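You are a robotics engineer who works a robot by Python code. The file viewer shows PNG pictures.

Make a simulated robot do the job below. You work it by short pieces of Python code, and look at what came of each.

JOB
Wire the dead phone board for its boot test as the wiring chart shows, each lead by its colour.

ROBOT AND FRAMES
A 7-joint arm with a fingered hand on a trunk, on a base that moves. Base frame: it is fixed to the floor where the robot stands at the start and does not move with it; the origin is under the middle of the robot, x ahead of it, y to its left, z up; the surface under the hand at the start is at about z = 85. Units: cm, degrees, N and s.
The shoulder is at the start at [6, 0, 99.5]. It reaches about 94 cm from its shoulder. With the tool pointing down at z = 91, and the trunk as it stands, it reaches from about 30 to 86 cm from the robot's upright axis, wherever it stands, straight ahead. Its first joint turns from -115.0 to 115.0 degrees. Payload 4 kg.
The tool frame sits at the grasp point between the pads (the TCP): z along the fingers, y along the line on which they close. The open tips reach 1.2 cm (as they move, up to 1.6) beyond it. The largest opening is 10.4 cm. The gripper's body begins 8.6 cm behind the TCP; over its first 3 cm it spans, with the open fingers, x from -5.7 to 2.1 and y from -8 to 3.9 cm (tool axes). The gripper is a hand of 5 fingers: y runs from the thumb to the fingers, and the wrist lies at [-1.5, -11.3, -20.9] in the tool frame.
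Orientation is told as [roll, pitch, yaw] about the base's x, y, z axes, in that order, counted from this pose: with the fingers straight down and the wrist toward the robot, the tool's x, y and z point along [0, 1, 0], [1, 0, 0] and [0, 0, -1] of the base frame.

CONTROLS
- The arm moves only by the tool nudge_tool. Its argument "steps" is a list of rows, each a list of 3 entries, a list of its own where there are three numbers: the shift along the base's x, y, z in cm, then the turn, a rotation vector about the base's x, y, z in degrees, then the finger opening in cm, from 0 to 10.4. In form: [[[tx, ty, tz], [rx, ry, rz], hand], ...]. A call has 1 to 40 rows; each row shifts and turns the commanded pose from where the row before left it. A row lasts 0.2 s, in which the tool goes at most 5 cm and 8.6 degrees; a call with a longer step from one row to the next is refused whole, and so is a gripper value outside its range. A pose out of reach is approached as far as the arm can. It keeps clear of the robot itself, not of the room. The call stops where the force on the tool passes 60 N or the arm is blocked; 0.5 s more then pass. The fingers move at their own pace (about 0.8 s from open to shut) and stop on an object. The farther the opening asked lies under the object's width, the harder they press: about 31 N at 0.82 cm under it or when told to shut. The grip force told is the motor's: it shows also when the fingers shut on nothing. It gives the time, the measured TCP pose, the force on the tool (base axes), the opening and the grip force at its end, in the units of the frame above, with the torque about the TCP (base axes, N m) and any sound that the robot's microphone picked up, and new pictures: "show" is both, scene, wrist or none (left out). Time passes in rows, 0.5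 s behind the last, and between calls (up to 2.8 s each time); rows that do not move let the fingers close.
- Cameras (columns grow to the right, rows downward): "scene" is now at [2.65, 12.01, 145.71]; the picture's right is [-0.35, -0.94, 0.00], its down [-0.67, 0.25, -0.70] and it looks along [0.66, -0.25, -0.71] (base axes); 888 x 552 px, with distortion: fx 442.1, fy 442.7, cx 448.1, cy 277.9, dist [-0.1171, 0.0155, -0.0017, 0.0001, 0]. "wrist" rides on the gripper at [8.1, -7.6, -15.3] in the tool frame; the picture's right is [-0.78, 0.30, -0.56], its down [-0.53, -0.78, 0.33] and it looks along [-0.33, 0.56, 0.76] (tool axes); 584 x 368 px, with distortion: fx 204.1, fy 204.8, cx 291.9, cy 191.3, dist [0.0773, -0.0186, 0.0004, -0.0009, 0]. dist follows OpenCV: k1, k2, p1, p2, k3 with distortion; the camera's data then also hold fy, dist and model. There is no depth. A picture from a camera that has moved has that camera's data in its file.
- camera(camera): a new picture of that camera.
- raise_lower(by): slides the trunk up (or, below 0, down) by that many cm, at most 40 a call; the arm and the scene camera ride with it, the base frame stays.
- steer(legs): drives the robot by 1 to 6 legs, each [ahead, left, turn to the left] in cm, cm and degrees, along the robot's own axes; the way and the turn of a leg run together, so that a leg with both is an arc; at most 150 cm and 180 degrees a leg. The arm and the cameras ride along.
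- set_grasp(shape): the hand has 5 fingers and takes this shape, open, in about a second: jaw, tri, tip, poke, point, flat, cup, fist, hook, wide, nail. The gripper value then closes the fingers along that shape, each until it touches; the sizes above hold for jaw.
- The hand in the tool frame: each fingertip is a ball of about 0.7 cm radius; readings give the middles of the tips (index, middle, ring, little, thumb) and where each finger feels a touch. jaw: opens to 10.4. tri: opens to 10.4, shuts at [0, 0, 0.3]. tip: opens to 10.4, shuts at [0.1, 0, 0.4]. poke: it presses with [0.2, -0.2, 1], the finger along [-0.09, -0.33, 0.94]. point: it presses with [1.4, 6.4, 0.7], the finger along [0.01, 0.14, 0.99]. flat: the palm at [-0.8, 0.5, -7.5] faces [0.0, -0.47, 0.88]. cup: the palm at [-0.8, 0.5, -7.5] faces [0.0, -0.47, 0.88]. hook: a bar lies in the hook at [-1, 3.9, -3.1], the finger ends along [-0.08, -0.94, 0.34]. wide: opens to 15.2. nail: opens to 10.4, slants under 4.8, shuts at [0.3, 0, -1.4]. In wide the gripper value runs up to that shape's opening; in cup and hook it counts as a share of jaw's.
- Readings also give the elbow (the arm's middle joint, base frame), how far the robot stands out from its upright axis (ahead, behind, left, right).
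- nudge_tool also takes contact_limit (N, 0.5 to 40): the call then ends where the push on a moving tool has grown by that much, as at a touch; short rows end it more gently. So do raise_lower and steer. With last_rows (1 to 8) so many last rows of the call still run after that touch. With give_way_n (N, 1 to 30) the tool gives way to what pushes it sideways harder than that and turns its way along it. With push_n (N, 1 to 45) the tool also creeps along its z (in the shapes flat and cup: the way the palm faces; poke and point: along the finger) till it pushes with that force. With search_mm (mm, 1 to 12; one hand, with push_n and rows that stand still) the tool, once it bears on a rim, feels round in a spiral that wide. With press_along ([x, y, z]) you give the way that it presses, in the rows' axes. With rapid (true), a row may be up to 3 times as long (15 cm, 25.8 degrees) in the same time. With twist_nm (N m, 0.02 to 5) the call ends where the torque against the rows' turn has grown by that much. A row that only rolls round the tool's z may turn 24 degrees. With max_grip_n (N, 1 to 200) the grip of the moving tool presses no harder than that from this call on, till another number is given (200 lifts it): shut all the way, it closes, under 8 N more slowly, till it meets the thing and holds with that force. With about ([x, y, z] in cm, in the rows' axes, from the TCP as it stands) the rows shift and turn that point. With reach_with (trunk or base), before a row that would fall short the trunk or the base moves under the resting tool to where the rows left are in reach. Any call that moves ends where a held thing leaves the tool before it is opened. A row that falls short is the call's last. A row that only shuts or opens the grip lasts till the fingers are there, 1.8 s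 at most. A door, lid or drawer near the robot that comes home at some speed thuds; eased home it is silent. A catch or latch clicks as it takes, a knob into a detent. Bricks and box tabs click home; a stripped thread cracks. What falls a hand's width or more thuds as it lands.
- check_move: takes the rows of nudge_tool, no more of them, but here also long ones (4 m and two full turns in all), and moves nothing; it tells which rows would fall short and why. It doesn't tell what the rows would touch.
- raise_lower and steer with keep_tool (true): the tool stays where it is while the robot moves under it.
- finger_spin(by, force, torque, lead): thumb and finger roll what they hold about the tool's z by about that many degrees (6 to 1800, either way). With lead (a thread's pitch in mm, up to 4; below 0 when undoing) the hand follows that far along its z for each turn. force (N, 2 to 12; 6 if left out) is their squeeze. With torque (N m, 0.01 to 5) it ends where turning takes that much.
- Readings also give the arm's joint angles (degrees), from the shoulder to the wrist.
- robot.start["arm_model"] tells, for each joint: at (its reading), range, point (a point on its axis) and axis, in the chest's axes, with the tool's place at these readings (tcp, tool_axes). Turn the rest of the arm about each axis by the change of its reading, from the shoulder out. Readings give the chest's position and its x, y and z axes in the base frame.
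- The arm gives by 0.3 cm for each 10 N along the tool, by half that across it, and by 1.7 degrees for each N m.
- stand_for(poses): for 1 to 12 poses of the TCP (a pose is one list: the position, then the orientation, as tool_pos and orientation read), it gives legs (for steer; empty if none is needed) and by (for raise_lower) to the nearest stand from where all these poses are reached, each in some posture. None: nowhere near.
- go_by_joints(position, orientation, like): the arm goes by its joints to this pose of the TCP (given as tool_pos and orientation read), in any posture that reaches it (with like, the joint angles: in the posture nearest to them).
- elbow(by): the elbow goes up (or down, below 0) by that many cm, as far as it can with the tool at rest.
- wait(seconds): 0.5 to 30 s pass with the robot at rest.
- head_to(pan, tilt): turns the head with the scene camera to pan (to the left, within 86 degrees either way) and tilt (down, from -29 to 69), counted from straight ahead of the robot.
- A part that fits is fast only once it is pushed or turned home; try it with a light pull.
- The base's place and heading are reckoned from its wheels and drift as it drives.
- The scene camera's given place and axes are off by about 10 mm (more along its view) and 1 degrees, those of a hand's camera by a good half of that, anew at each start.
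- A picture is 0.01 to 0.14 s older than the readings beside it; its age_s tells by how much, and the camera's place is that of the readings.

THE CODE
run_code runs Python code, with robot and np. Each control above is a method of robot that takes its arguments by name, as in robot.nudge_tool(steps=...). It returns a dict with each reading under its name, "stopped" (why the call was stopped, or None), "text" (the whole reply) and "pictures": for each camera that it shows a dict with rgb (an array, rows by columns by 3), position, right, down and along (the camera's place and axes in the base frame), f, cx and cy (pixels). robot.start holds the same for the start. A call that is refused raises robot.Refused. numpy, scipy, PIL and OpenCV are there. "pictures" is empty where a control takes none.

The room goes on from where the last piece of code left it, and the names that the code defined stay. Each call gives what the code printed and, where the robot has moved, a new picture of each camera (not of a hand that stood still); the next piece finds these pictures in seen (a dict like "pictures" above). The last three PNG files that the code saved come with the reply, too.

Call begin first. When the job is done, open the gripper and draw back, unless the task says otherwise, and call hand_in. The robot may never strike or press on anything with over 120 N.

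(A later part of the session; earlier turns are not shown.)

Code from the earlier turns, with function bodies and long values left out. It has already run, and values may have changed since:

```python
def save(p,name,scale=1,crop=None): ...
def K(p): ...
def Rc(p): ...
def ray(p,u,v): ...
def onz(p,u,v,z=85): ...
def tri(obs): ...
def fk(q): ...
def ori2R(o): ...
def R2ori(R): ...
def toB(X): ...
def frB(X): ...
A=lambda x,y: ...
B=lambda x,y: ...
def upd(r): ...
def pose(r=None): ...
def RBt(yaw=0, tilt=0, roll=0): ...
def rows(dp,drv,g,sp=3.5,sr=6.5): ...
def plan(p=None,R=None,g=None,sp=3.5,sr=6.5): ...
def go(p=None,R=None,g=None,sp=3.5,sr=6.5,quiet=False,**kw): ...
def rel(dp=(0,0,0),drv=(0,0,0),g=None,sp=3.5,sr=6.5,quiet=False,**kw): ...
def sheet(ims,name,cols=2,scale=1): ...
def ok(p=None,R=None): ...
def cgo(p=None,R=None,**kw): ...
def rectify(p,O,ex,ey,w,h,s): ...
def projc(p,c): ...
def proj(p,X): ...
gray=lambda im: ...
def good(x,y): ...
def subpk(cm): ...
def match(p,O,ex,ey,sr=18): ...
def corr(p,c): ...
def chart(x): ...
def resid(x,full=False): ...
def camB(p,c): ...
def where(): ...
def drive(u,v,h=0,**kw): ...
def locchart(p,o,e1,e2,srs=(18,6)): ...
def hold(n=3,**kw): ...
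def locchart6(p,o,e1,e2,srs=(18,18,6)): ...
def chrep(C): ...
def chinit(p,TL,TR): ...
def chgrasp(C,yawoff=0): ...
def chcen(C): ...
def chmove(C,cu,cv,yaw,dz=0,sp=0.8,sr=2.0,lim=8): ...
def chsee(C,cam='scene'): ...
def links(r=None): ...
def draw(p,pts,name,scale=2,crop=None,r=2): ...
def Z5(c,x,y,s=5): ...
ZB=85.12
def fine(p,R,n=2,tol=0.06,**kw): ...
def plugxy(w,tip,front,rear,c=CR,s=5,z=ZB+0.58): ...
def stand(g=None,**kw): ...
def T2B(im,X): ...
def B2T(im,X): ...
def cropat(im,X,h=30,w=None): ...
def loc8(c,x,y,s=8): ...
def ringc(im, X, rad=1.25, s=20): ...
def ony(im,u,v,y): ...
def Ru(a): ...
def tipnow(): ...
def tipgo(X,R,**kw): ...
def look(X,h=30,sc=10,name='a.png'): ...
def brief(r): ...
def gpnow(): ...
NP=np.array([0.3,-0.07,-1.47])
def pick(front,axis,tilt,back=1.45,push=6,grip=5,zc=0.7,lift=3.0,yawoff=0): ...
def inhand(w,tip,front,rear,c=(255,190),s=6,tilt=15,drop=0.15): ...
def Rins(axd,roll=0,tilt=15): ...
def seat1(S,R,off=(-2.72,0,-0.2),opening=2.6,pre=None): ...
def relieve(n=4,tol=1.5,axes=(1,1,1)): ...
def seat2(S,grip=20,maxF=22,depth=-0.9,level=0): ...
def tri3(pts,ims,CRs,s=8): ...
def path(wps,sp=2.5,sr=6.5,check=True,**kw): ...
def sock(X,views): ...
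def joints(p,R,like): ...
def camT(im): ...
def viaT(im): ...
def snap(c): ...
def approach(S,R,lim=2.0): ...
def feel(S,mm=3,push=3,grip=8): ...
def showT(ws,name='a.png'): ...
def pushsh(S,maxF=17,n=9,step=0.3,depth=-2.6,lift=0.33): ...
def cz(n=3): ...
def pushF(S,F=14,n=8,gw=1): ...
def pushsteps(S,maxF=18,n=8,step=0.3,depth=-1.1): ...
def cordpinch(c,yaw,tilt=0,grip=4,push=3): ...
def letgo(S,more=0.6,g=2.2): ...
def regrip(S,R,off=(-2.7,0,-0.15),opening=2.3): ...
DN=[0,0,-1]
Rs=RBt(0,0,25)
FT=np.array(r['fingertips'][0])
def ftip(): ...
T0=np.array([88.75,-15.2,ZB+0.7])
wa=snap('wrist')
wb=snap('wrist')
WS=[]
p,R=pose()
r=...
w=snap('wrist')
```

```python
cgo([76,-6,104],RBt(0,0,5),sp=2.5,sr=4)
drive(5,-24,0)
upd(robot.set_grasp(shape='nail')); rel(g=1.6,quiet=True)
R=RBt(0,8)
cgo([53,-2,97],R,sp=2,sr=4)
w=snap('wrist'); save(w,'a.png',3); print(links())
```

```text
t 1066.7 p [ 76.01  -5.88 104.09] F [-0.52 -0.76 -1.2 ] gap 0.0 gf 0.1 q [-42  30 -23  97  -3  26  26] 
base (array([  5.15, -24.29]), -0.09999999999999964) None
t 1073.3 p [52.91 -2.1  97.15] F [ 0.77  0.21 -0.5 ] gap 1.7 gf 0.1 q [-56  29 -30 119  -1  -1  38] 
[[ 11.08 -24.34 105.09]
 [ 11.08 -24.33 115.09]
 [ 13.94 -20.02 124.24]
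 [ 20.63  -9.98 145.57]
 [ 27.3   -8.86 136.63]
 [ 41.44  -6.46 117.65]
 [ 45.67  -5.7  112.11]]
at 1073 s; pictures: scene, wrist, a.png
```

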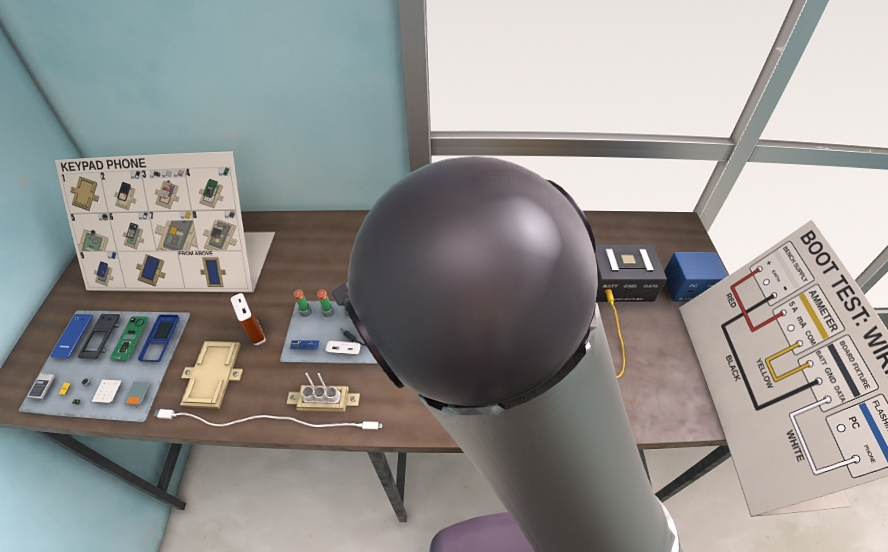

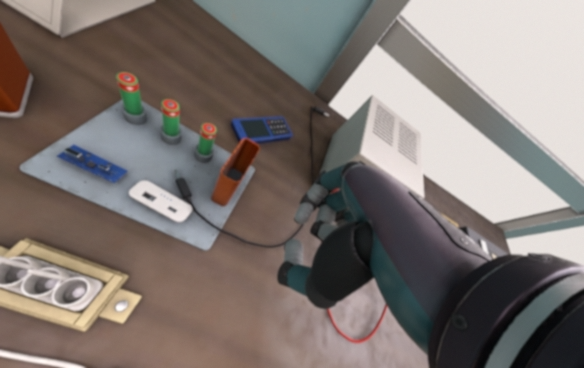

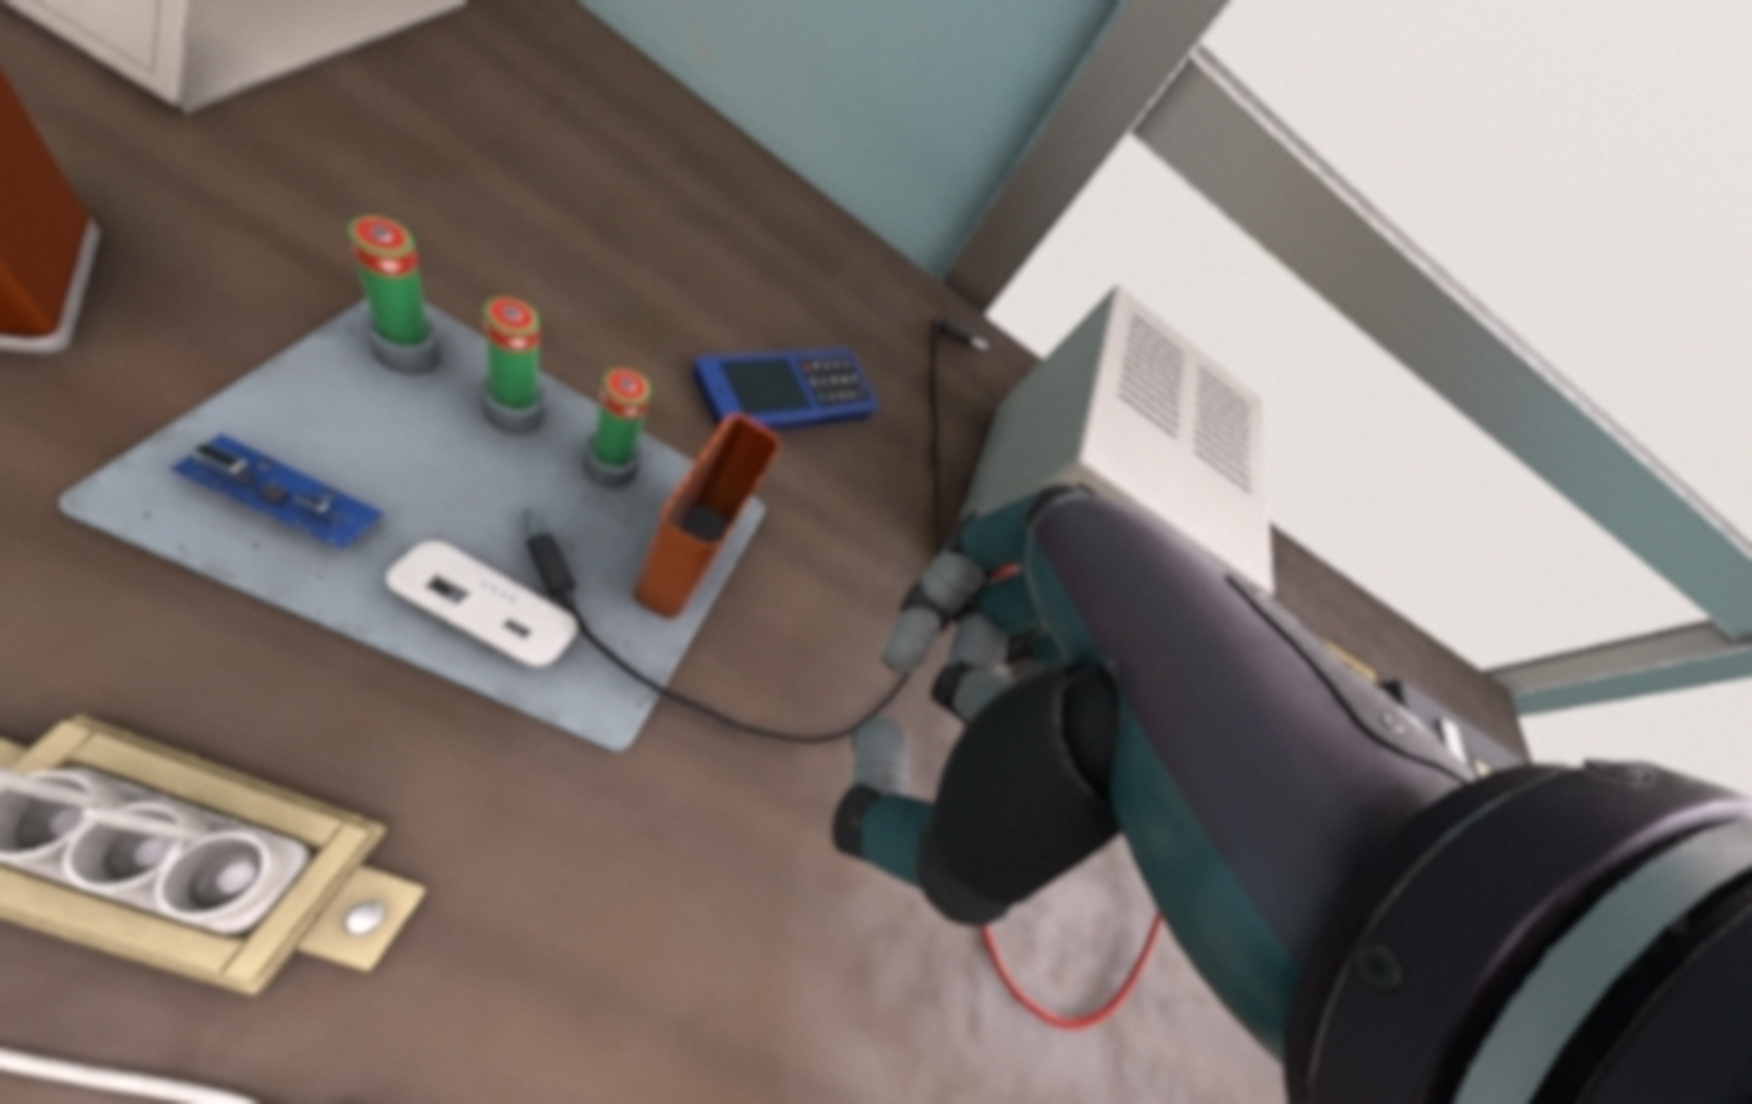

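```python
C=[onz(w,x/3,y/3,ZB+z) for x,y,z in [(527,512,.8),(540,538,.8),(563,590,.8),(575,612,.6),(620,662,.4),(700,707,.2),(745,727,.2),(810,740,.2),(870,715,.2),(575,628,1),(642,604,.2),(678,614,.2)]]
for c in C: print(c)
c=C[5]; d=C[4]-C[6]; yaw=np.degrees(np.arctan2(d[1],d[0]))-90; print(c,yaw)
w1,w2=cordpinch(c[:2]+[0,-0.3],yaw,6,grip=8)
sheet([draw(i,[],None,3,(150,130,400,330)) for i in (w1,w2)],'a.png',2)
```

```text
[58.84 12.24 85.92]
[58.   11.16 85.92]
[56.3   9.12 85.92]
[55.71  8.23 85.72]
[54.62  5.53 85.52]
[54.36  1.48 85.32]
[54.41 -0.82 85.32]
[55.2  -4.04 85.32]
[57.78 -6.65 85.32]
[54.93  7.8  86.12]
[57.59  6.07 85.32]
[57.95  4.43 85.32]
[54.36  1.48 85.32] -1.83414107264187
t 1078.6 p [54.4   1.13 84.25] F [-0.2   0.06  2.12] gap 1.54 gf 0.0 q [-58  54 -27 110   7 -11  43]  touch: [[0.22, 1.46, -0.71], -, -, -, [-0.05, -0.96, -0.62]]
t 1080.4 p [54.34  1.11 84.17] F [0.36 0.01 2.74] gap 0.0 gf 8.2 q [-58  54 -27 110   7 -11  43]  touch: [[0.2, 0.44, -0.76], -, -, -, [-0.08, -0.64, -0.84]]
at 1081 s; pictures: scene, wrist, a.png
```

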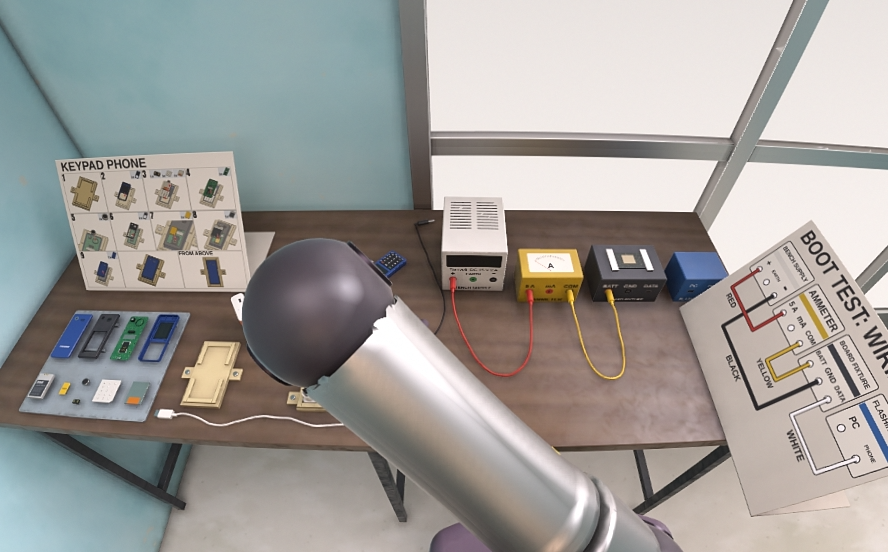

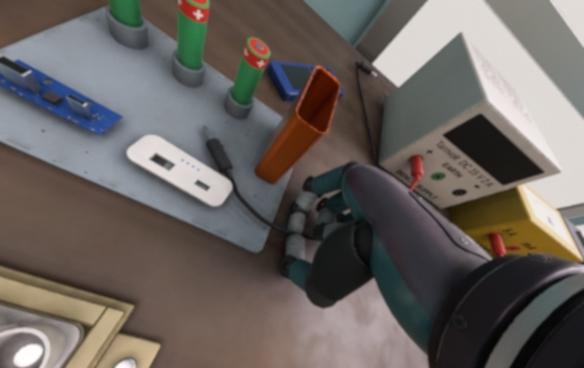

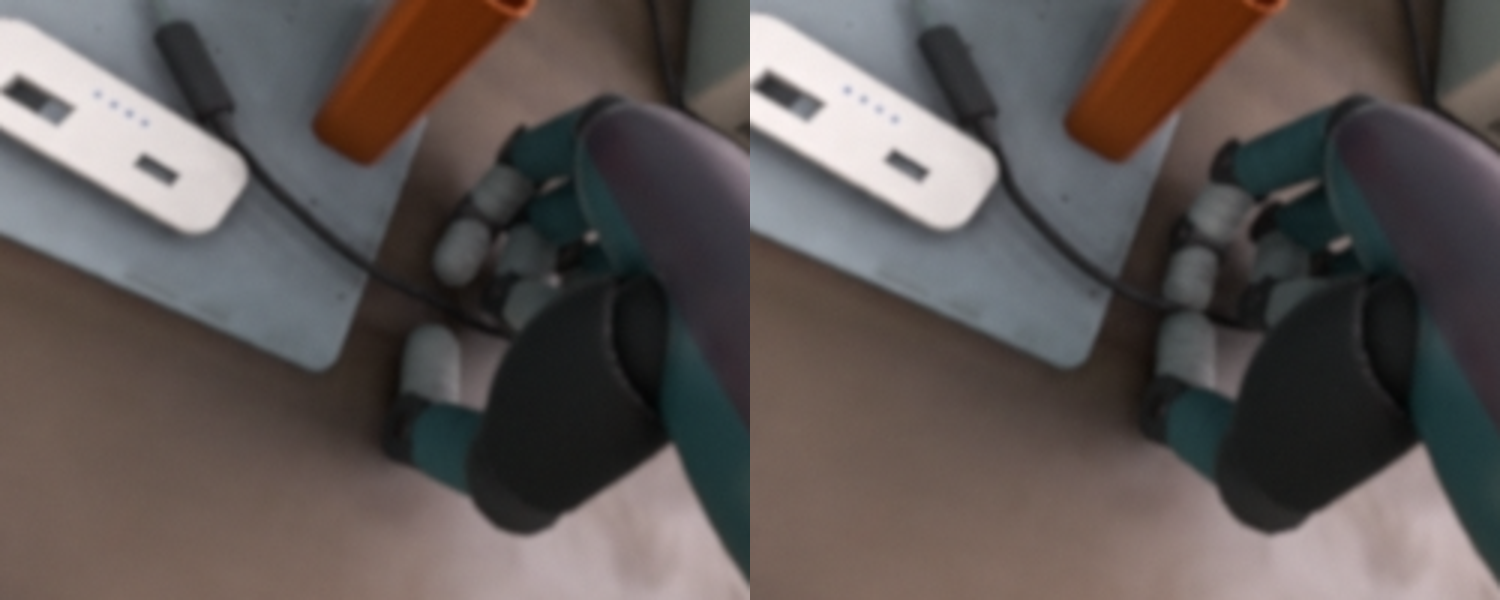

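```python
WS=[]
for d in [(1.6,-2.2,0),(0,-2.5,0),(-1.5,-2.5,0)]:
    r=rel(d,sp=0.4,push_n=3,press_along=DN); WS.append(snap('wrist'))
sheet([draw(i,[],None,2.5,(110,80,370,310)) for i in WS],'a.png',3)
```

```text
t 1082.5 p [55.9  -1.06 84.13] F [-0.97  1.29  2.1 ] gap 0.0 gf 7.6 q [-52  53 -25 110   4 -12  42]  touch: [[0.3, 0.52, -0.72], -, -, -, [-0.1, -0.54, -0.83]]
t 1084.3 p [55.97 -3.57 84.34] F [0.02 1.46 2.7 ] gap 0.0 gf 7.9 q [-48  52 -24 112   1 -15  41]  touch: [[0.27, 0.48, -0.68], -, -, -, [-0.09, -0.63, -0.74]]
t 1086.3 p [54.53 -6.16 84.35] F [0.67 0.59 2.6 ] gap 0.0 gf 8.6 q [-46  51 -23 117   0 -19  40]  touch: [[0.28, 0.51, -0.73], -, -, -, [-0.08, -0.65, -0.76]]
at 1086 s; pictures: scene, wrist, a.png
```

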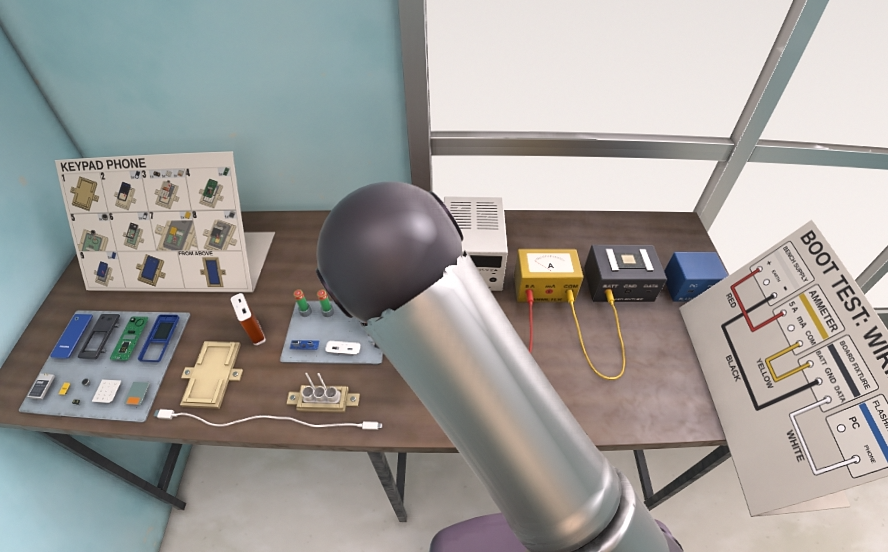

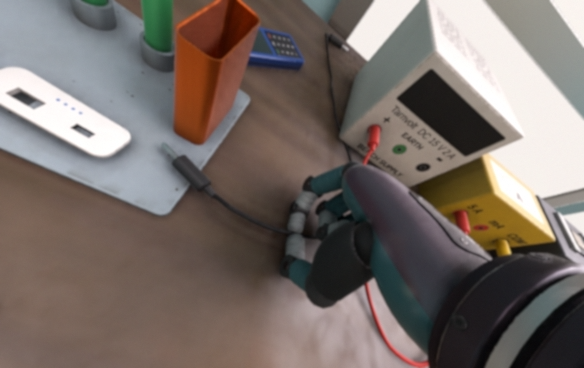

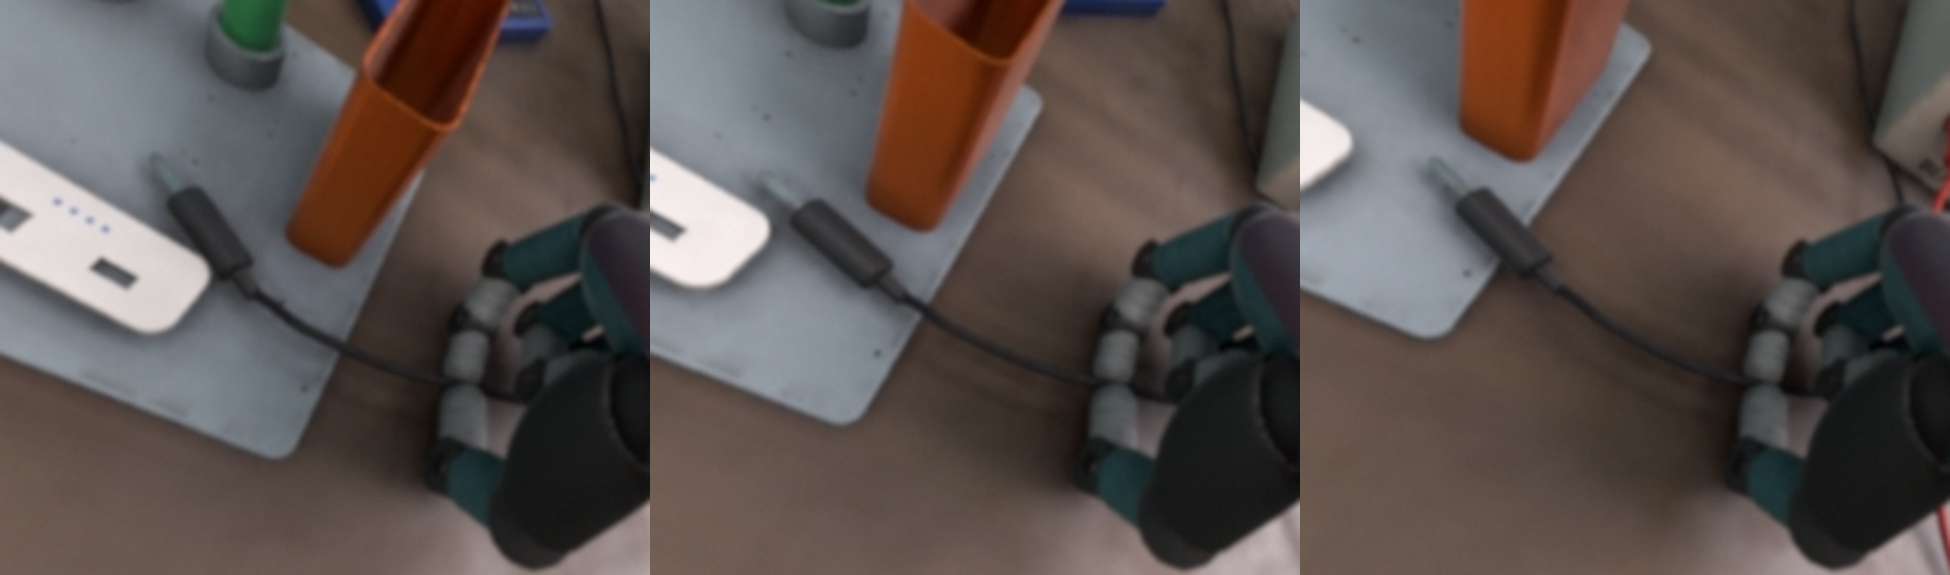

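```python
WS=[]
for d in [(-3,-2,0),(-6,0,0),(-5,1,0)]:
    p,R=pose()
    if not ok(p+d,R): break
    r=rel(d,sp=0.7,push_n=3,press_along=DN); WS.append(snap('wrist'))
sheet([draw(i,[],None,1.5,(60,0,460,330)) for i in WS],'a.png',3); print(links())
```

```text
t 1087.9 p [51.43 -8.13 84.13] F [0.4  0.83 2.2 ] gap 0.0 gf 7.8 q [-46  49 -23 123   0 -24  40]  touch: [[0.26, 0.53, -0.74], -, -, -, [-0.11, -0.62, -0.81]]
t 1090.5 p [45.51 -8.17 84.29] F [ 1.51 -0.22  2.5 ] gap 0.0 gf 7.9 q [-53  48 -23 132   6 -30  39]  touch: [[0.27, 0.6, -0.69], -, -, -, [-0.06, -0.55, -0.78]]
t 1092.9 p [40.41 -7.07 84.2 ] F [1.15 0.72 2.2 ] gap 0.0 gf 8.2 q [-61  48 -22 138  15 -33  39]  touch: [[0.28, 0.59, -0.72], -, -, -, [-0.09, -0.6, -0.82]]
[[ 11.19 -24.4  105.14]
 [ 11.19 -24.39 115.14]
 [ 15.04 -17.58 122.15]
 [ 24.01  -1.71 138.52]
 [ 25.67  -4.53 127.81]
 [ 29.19 -10.52 105.05]
 [ 33.39 -10.08  99.46]]
at 1093 s; pictures: scene, wrist, a.png
```

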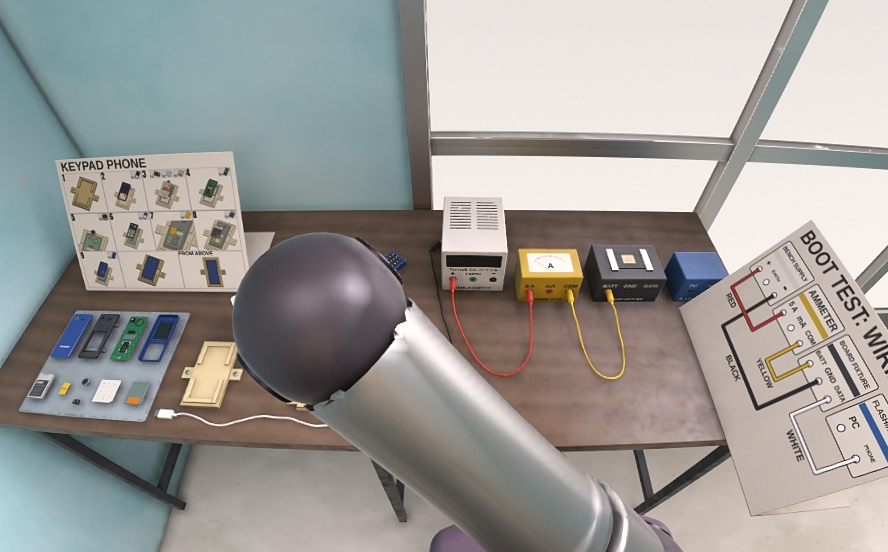

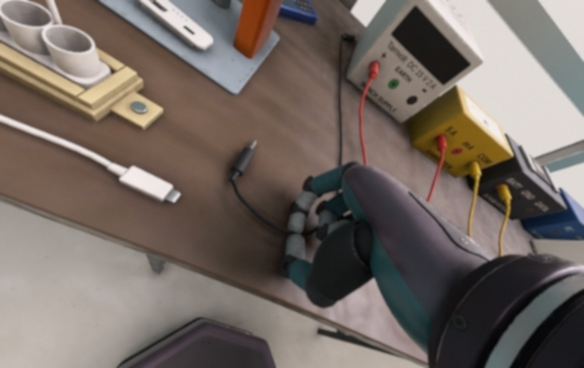

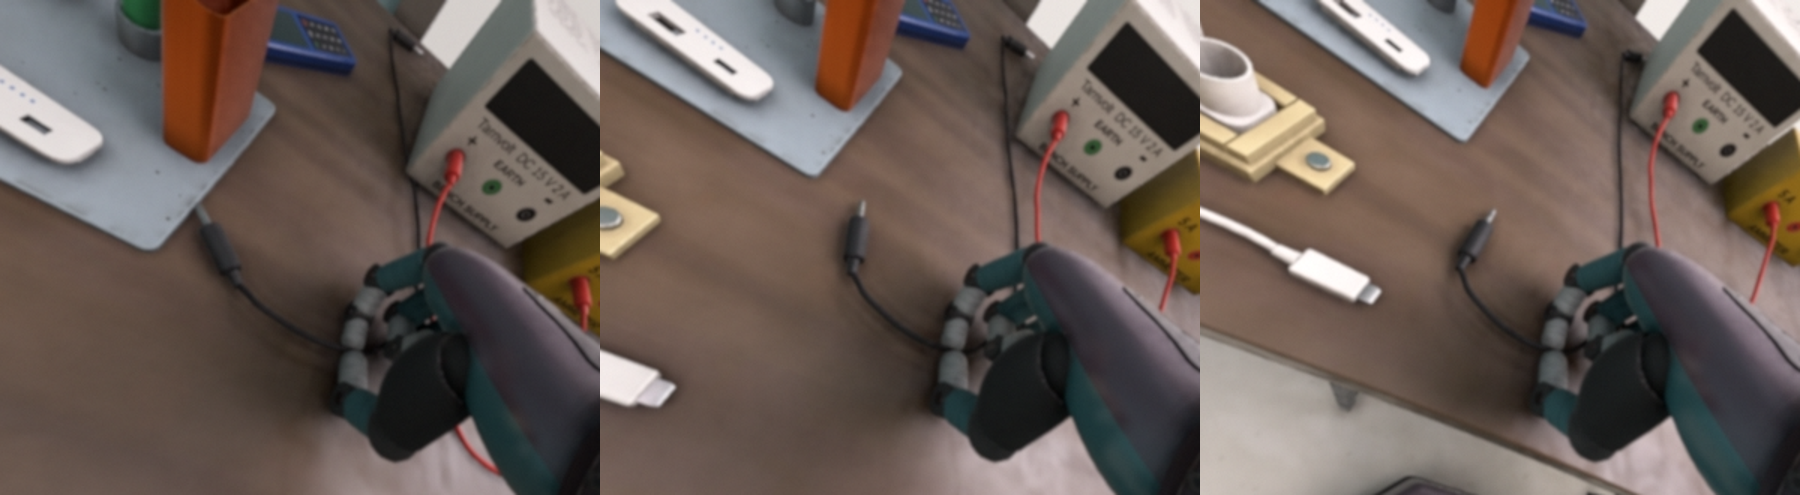

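```python
rel([0,0,0.2],g=1.6,quiet=True); rel([0,0,4],sp=1,quiet=True)
cgo([55,-8,103],RBt(0,8),sp=2.5)
drive(0,-24,0)
cgo([55,-6,103],RBt(-50,6),sp=2.5,sr=5)
cgo([58,-5,99],RBt(-90,4),sp=2.5,sr=5)
print(links())
w=snap('wrist'); save(w,'a.png',3)
```

```text
t 1099.0 p [ 55.25  -7.9  102.96] F [ 0.89  0.55 -0.1 ] gap 1.68 gf 0.1 q [-39  18 -21 118   2   7  22] 
base (array([  0.03, -24.32]), -0.1999999999999993) None
t 1102.8 p [ 55.07  -6.   102.94] F [-0.37 -0.93  0.  ] gap 1.68 gf 0.0 q [-75  48 -62  97  10  41  74] 
t 1105.2 p [57.92 -5.12 98.94] F [-0.23  0.46 -0.3 ] gap 1.68 gf 0.0 q [-62  67 -62  69  19  77 104] 
[[  6.11 -23.85 105.17]
 [  6.12 -23.83 115.17]
 [ 10.65 -15.31 119.32]
 [ 21.23   4.56 129.  ]
 [ 32.02   5.14 126.08]
 [ 54.96   6.38 119.86]
 [ 55.32   2.16 114.28]]
at 1105 s; pictures: scene, wrist, a.png
```

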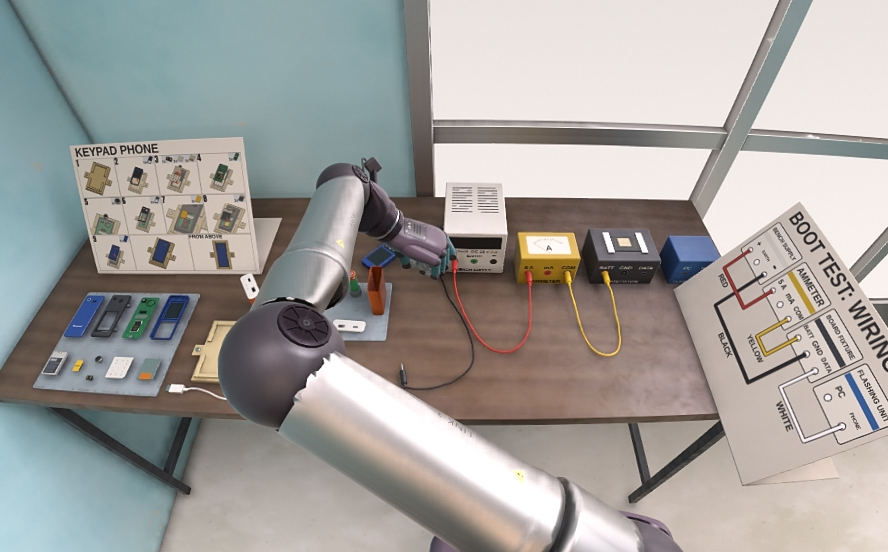

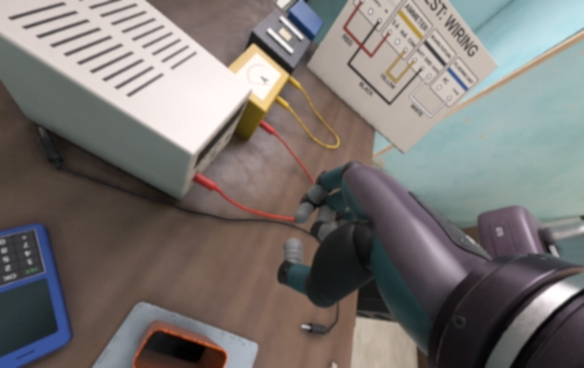

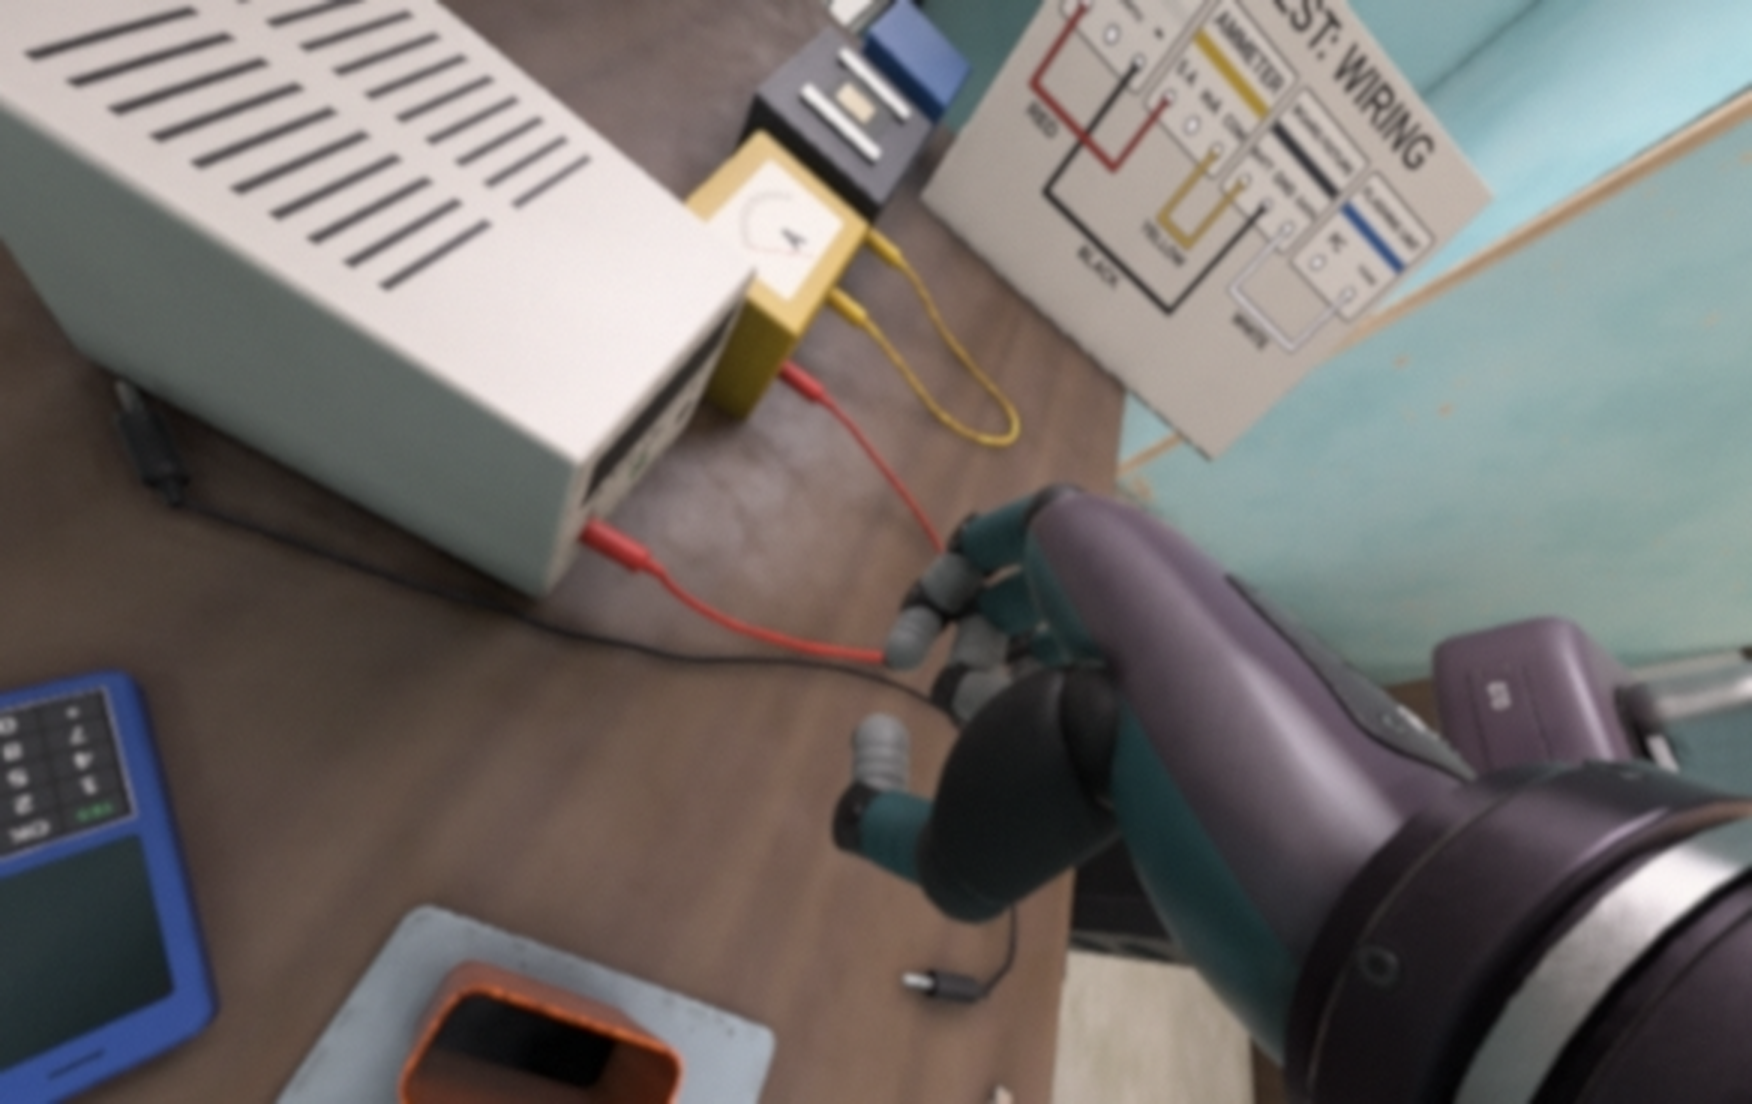

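```python
C=[onz(w,x/3,y/3,ZB+z) for x,y,z in [(122,383,.6),(170,483,.6),(180,503,.5),(400,578,.2),(540,625,.2),(600,643,.2),(660,656,.2),(720,660,.2),(800,662,.2),(900,683,.2),(905,980,.6),(935,984,.6),(977,992,.6)]]
for c in C: print(c)
c=(C[6]+C[5])/2
rel(g=1.2,quiet=True)
R=RBt(-112,3); cc=np.array([c[0],c[1],ZB+0.7])
cgo(cc+[0,0,5]-R@NP,R,sp=1.5,sr=4,contact_limit=2.5)
go(cc+[0,0,2]-R@NP,R,sp=0.6,contact_limit=2.5)
w=snap('wrist'); save(draw(w,[c],None,4,(170,120,400,330)),'a.png')
```

```text
[84.1  -8.41 85.72]
[80.73 -5.93 85.72]
[80.11 -5.48 85.62]
[73.59 -6.44 85.32]
[68.34 -7.18 85.32]
[65.82 -7.63 85.32]
[63.19 -8.36 85.32]
[60.51 -9.58 85.32]
[ 56.53 -11.63  85.32]
[ 50.25 -13.6   85.32]
[45.71  0.16 85.72]
[43.97 -0.18 85.72]
[41.39 -0.58 85.72]
t 1111.3 p [64.26 -7.83 89.35] F [-0.09 -0.44  0.1 ] gap 1.24 gf 0.0 q [-41  84 -57  38  26  94 125] 
t 1113.0 p [64.19 -8.04 86.32] F [ 0.49 -0.28  0.  ] gap 1.24 gf 0.0 q [-41  86 -56  38  27  91 126]
at 1113 s; pictures: scene, wrist, a.png
```

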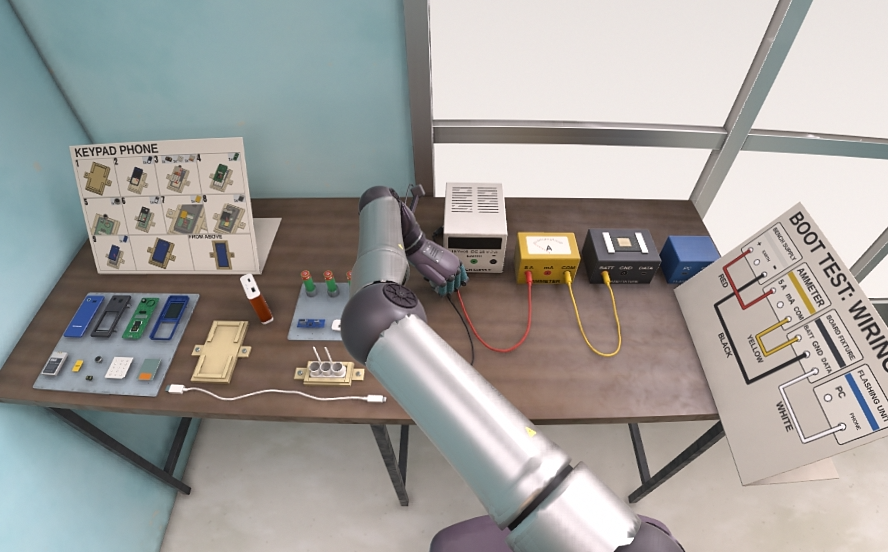

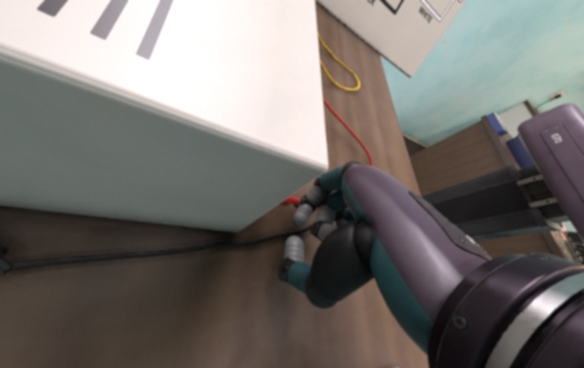

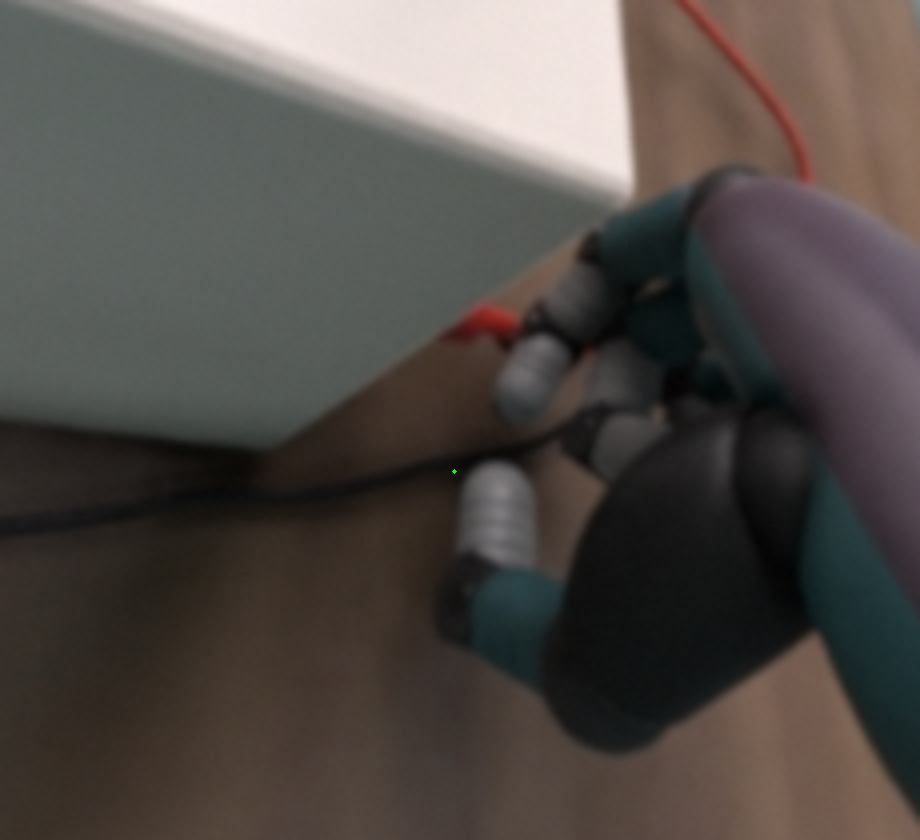

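```python
cc=np.array([63.0,-8.6,ZB+0.7])
go(cc+[0,0,1.8]-R@NP,R,sp=0.5,contact_limit=2.5)
go(cc+[0,0,0.25]-R@NP,R,sp=0.4,contact_limit=2.5)
r=upd(robot.nudge_tool(steps=stand()*8,push_n=3,press_along=[0,0,-1])); brief(r)
w1=snap('wrist')
r=upd(robot.nudge_tool(steps=stand(0)*6,push_n=3,press_along=[0,0,-1],max_grip_n=8)); brief(r)
w2=snap('wrist')
sheet([draw(i,[],None,4,(200,140,400,320)) for i in (w1,w2)],'a.png',2)
```

```text
t 1114.3 p [62.91 -8.72 86.16] F [ 0.44 -0.09  0.2 ] gap 1.24 gf 0.1 q [-44  85 -57  44  28  89 124] 
t 1115.6 p [62.59 -8.52 84.75] F [0.26 0.59 1.3 ] gap 1.24 gf 0.0 q [-43  86 -57  44  29  88 125] 
t 1117.5 p [62.76 -8.44 84.41] F [0.23 0.02 1.95] gap 1.18 gf 0.1 q [-43  87 -57  43  29  88 125]  touch: [[0.42, 1.18, -0.65], -, -, -, -]
t 1119.7 p [62.57 -8.5  84.45] F [-0.75 -0.27  3.57] gap 0.01 gf 8.2 q [-43  87 -57  44  29  88 125]  touch: [[0.52, 0.48, -0.6], -, -, -, -]
at 1120 s; pictures: scene, wrist, a.png
```

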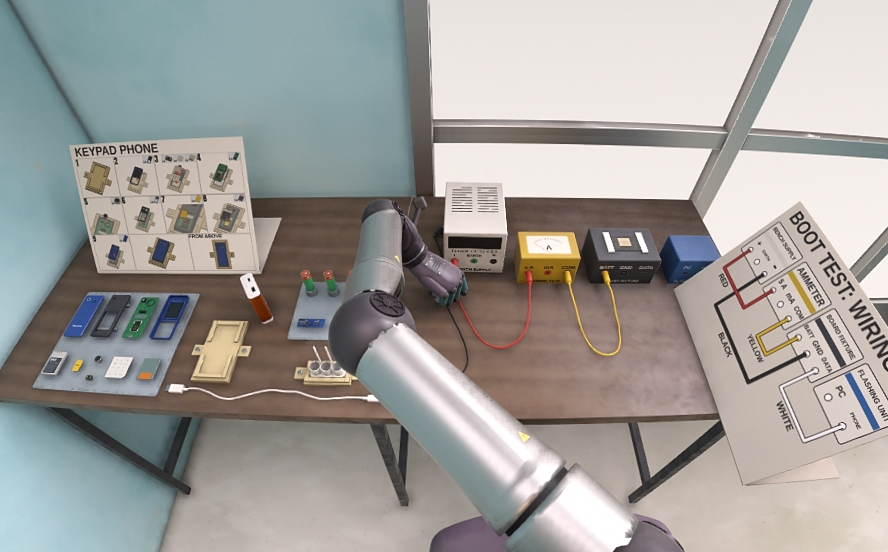

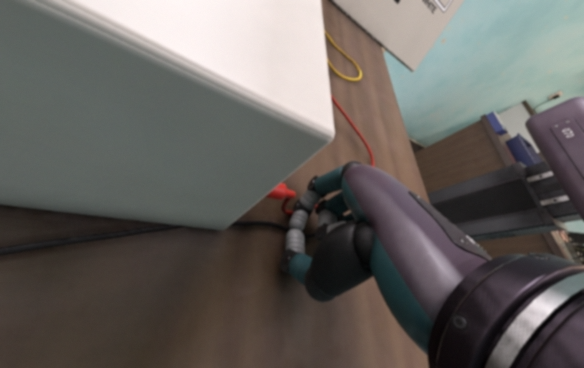

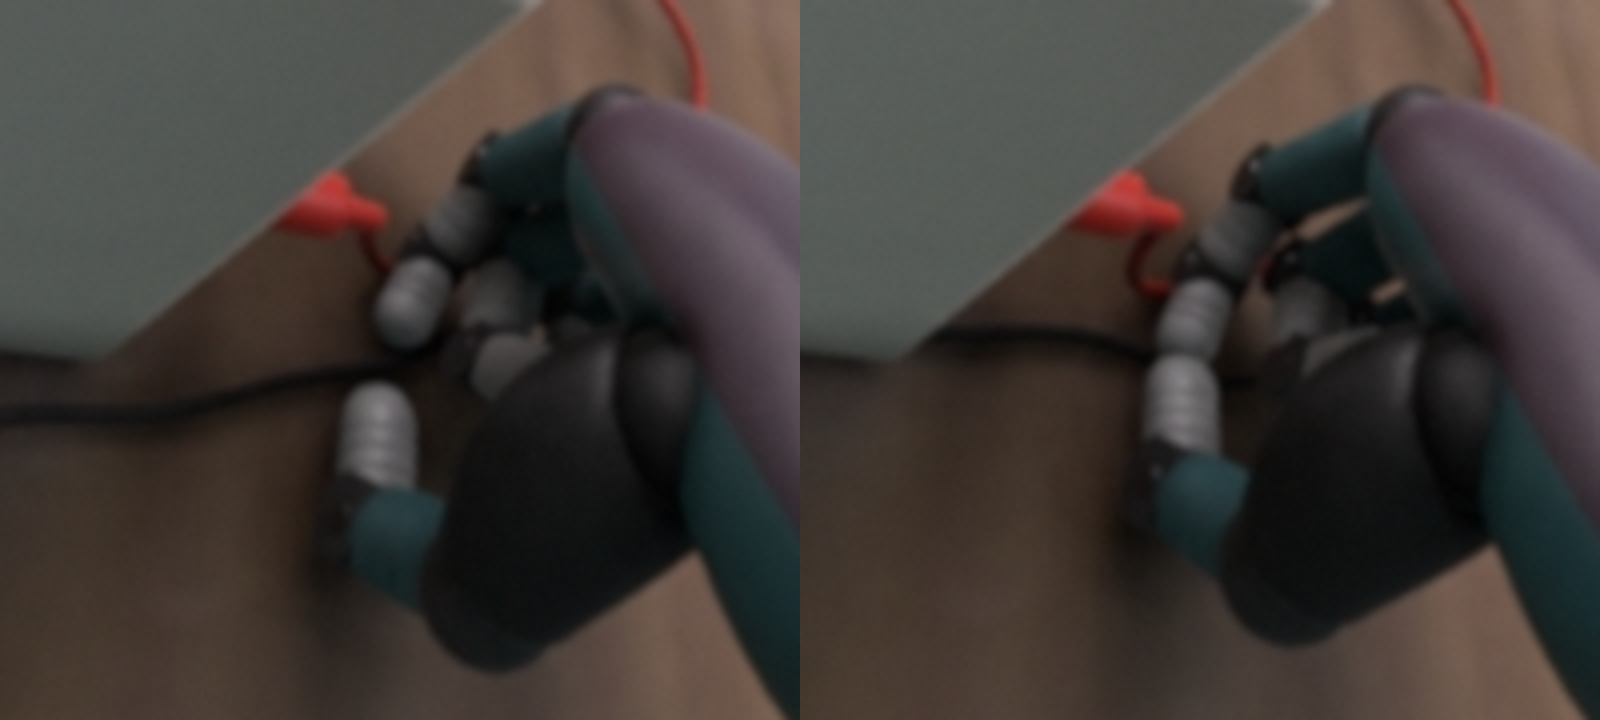

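```python
WS=[]
for d,dr in [((-1,4,0),(0,0,8)),((-7,0,0),(0,0,10)),((-7,-1,0),(0,0,0))]:
    r=rel(d,dr,sp=0.7,sr=2,push_n=3,press_along=DN); WS.append(snap('wrist'))
sheet([draw(i,[],None,1.5,(0,30,400,360)) for i in WS],'a.png',3); print(links())
```

```text
t 1124.7 p [61.75 -4.44 84.37] F [ 0.48 -1.01  2.  ] gap 0.01 gf 8.7 q [-48  86 -56  46  27  84 122]  touch: [[0.51, 0.65, -0.63], -, -, -, [-0.03, -0.2, -0.7]]
t 1127.3 p [54.54 -4.57 84.32] F [ 1.35 -0.78  3.5 ] gap 0.01 gf 8.0 q [-63  79 -55  71  25  68 114]  touch: [[0.59, 0.53, -0.56], -, -, -, [-0.01, -0.14, -0.65]]
t 1130.2 p [47.59 -5.49 84.31] F [0.94 0.36 3.1 ] gap 0.01 gf 8.1 q [-72  74 -54  87  26  62 114]  touch: [[0.58, 0.56, -0.65], -, -, -, [-0.01, -0.24, -0.68]]
[[  6.09 -23.97 105.02]
 [  6.1  -23.95 115.02]
 [  9.26 -14.35 117.88]
 [ 16.64   8.05 124.54]
 [ 25.95   7.4  118.35]
 [ 45.72   6.03 105.18]
 [ 45.72   1.8   99.59]]
at 1130 s; pictures: scene, wrist, a.png
```

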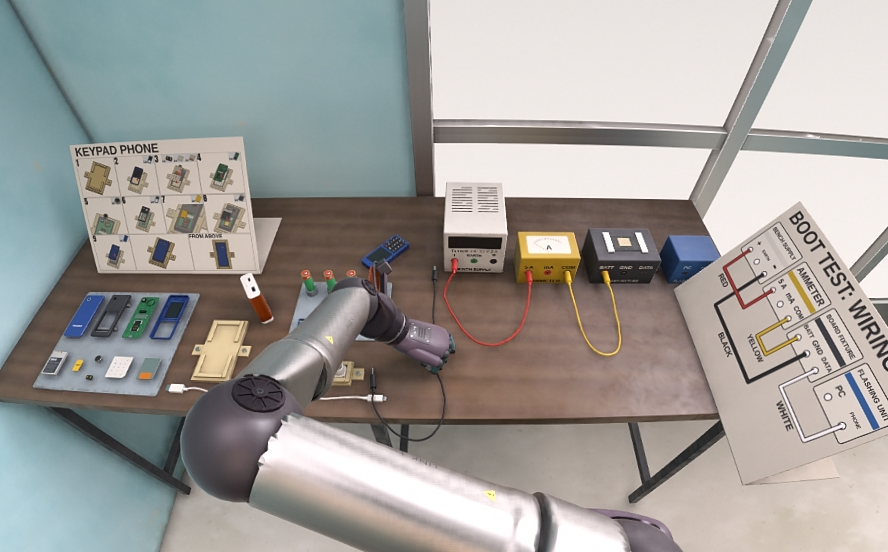

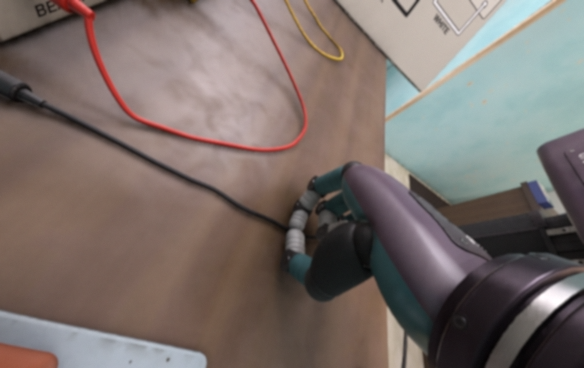

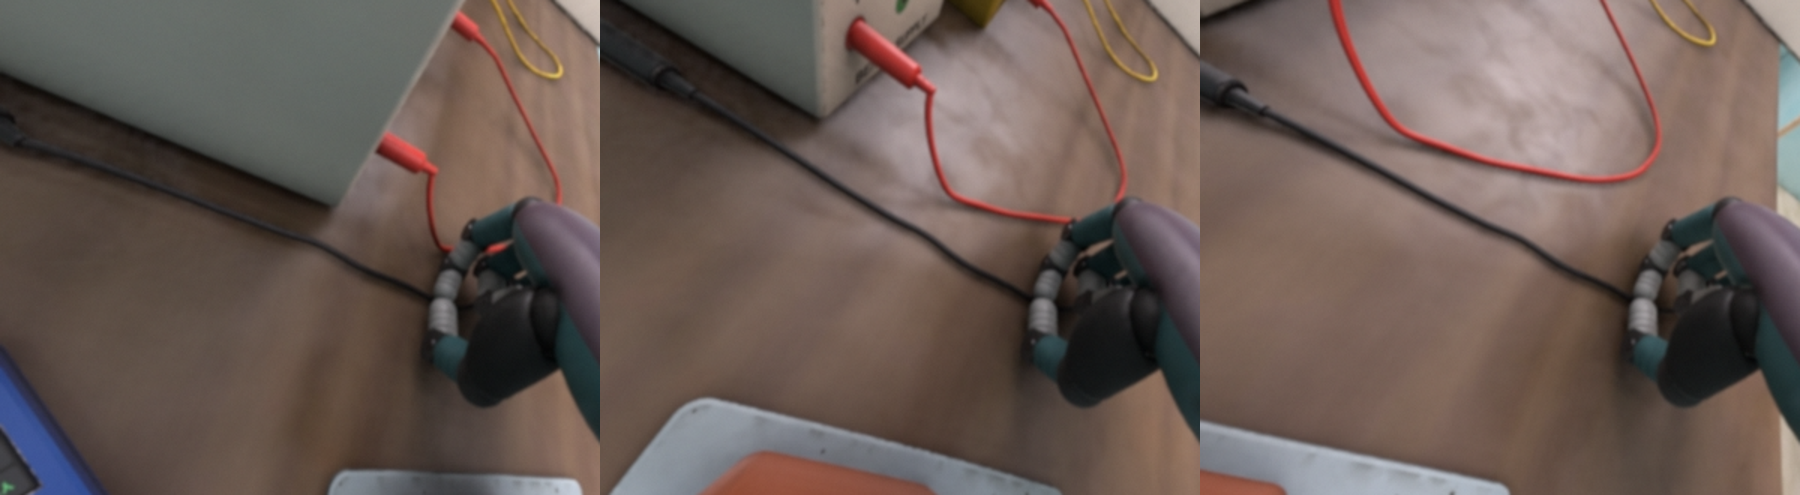

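```python
SS=[]
for d,dr in [((0,-4,0),(0,0,30)),((-1.5,-5,0),(0,0,25))]:
    r=rel(d,dr,sp=0.6,sr=3,push_n=3,press_along=DN); SS.append(snap('scene'))
sheet([draw(i,[],None,3,(300,230,560,470)) for i in SS],'a.png',2); print(links())
```

```text
t 1132.8 p [47.64 -9.46 84.41] F [0.53 1.49 2.9 ] gap 0.01 gf 8.0 q [-74  67 -51 105  19  31  91]  touch: [[0.55, 0.59, -0.64], -, -, -, [0.02, -0.17, -0.73]]
t 1135.1 p [ 46.14 -14.56  84.35] F [-0.06  0.61  2.1 ] gap 0.01 gf 8.1 q [-64  58 -43 121  10  -1  72]  touch: [[0.57, 0.62, -0.56], -, -, -, [0.04, -0.13, -0.72]]
[[  6.09 -24.01 105.02]
 [  6.1  -23.99 115.02]
 [  9.96 -15.93 120.55]
 [ 18.97   2.86 133.42]
 [ 24.36  -1.07 124.42]
 [ 35.78  -9.43 105.29]
 [ 39.22 -11.83  99.68]]
at 1135 s; pictures: scene, wrist, a.png
```

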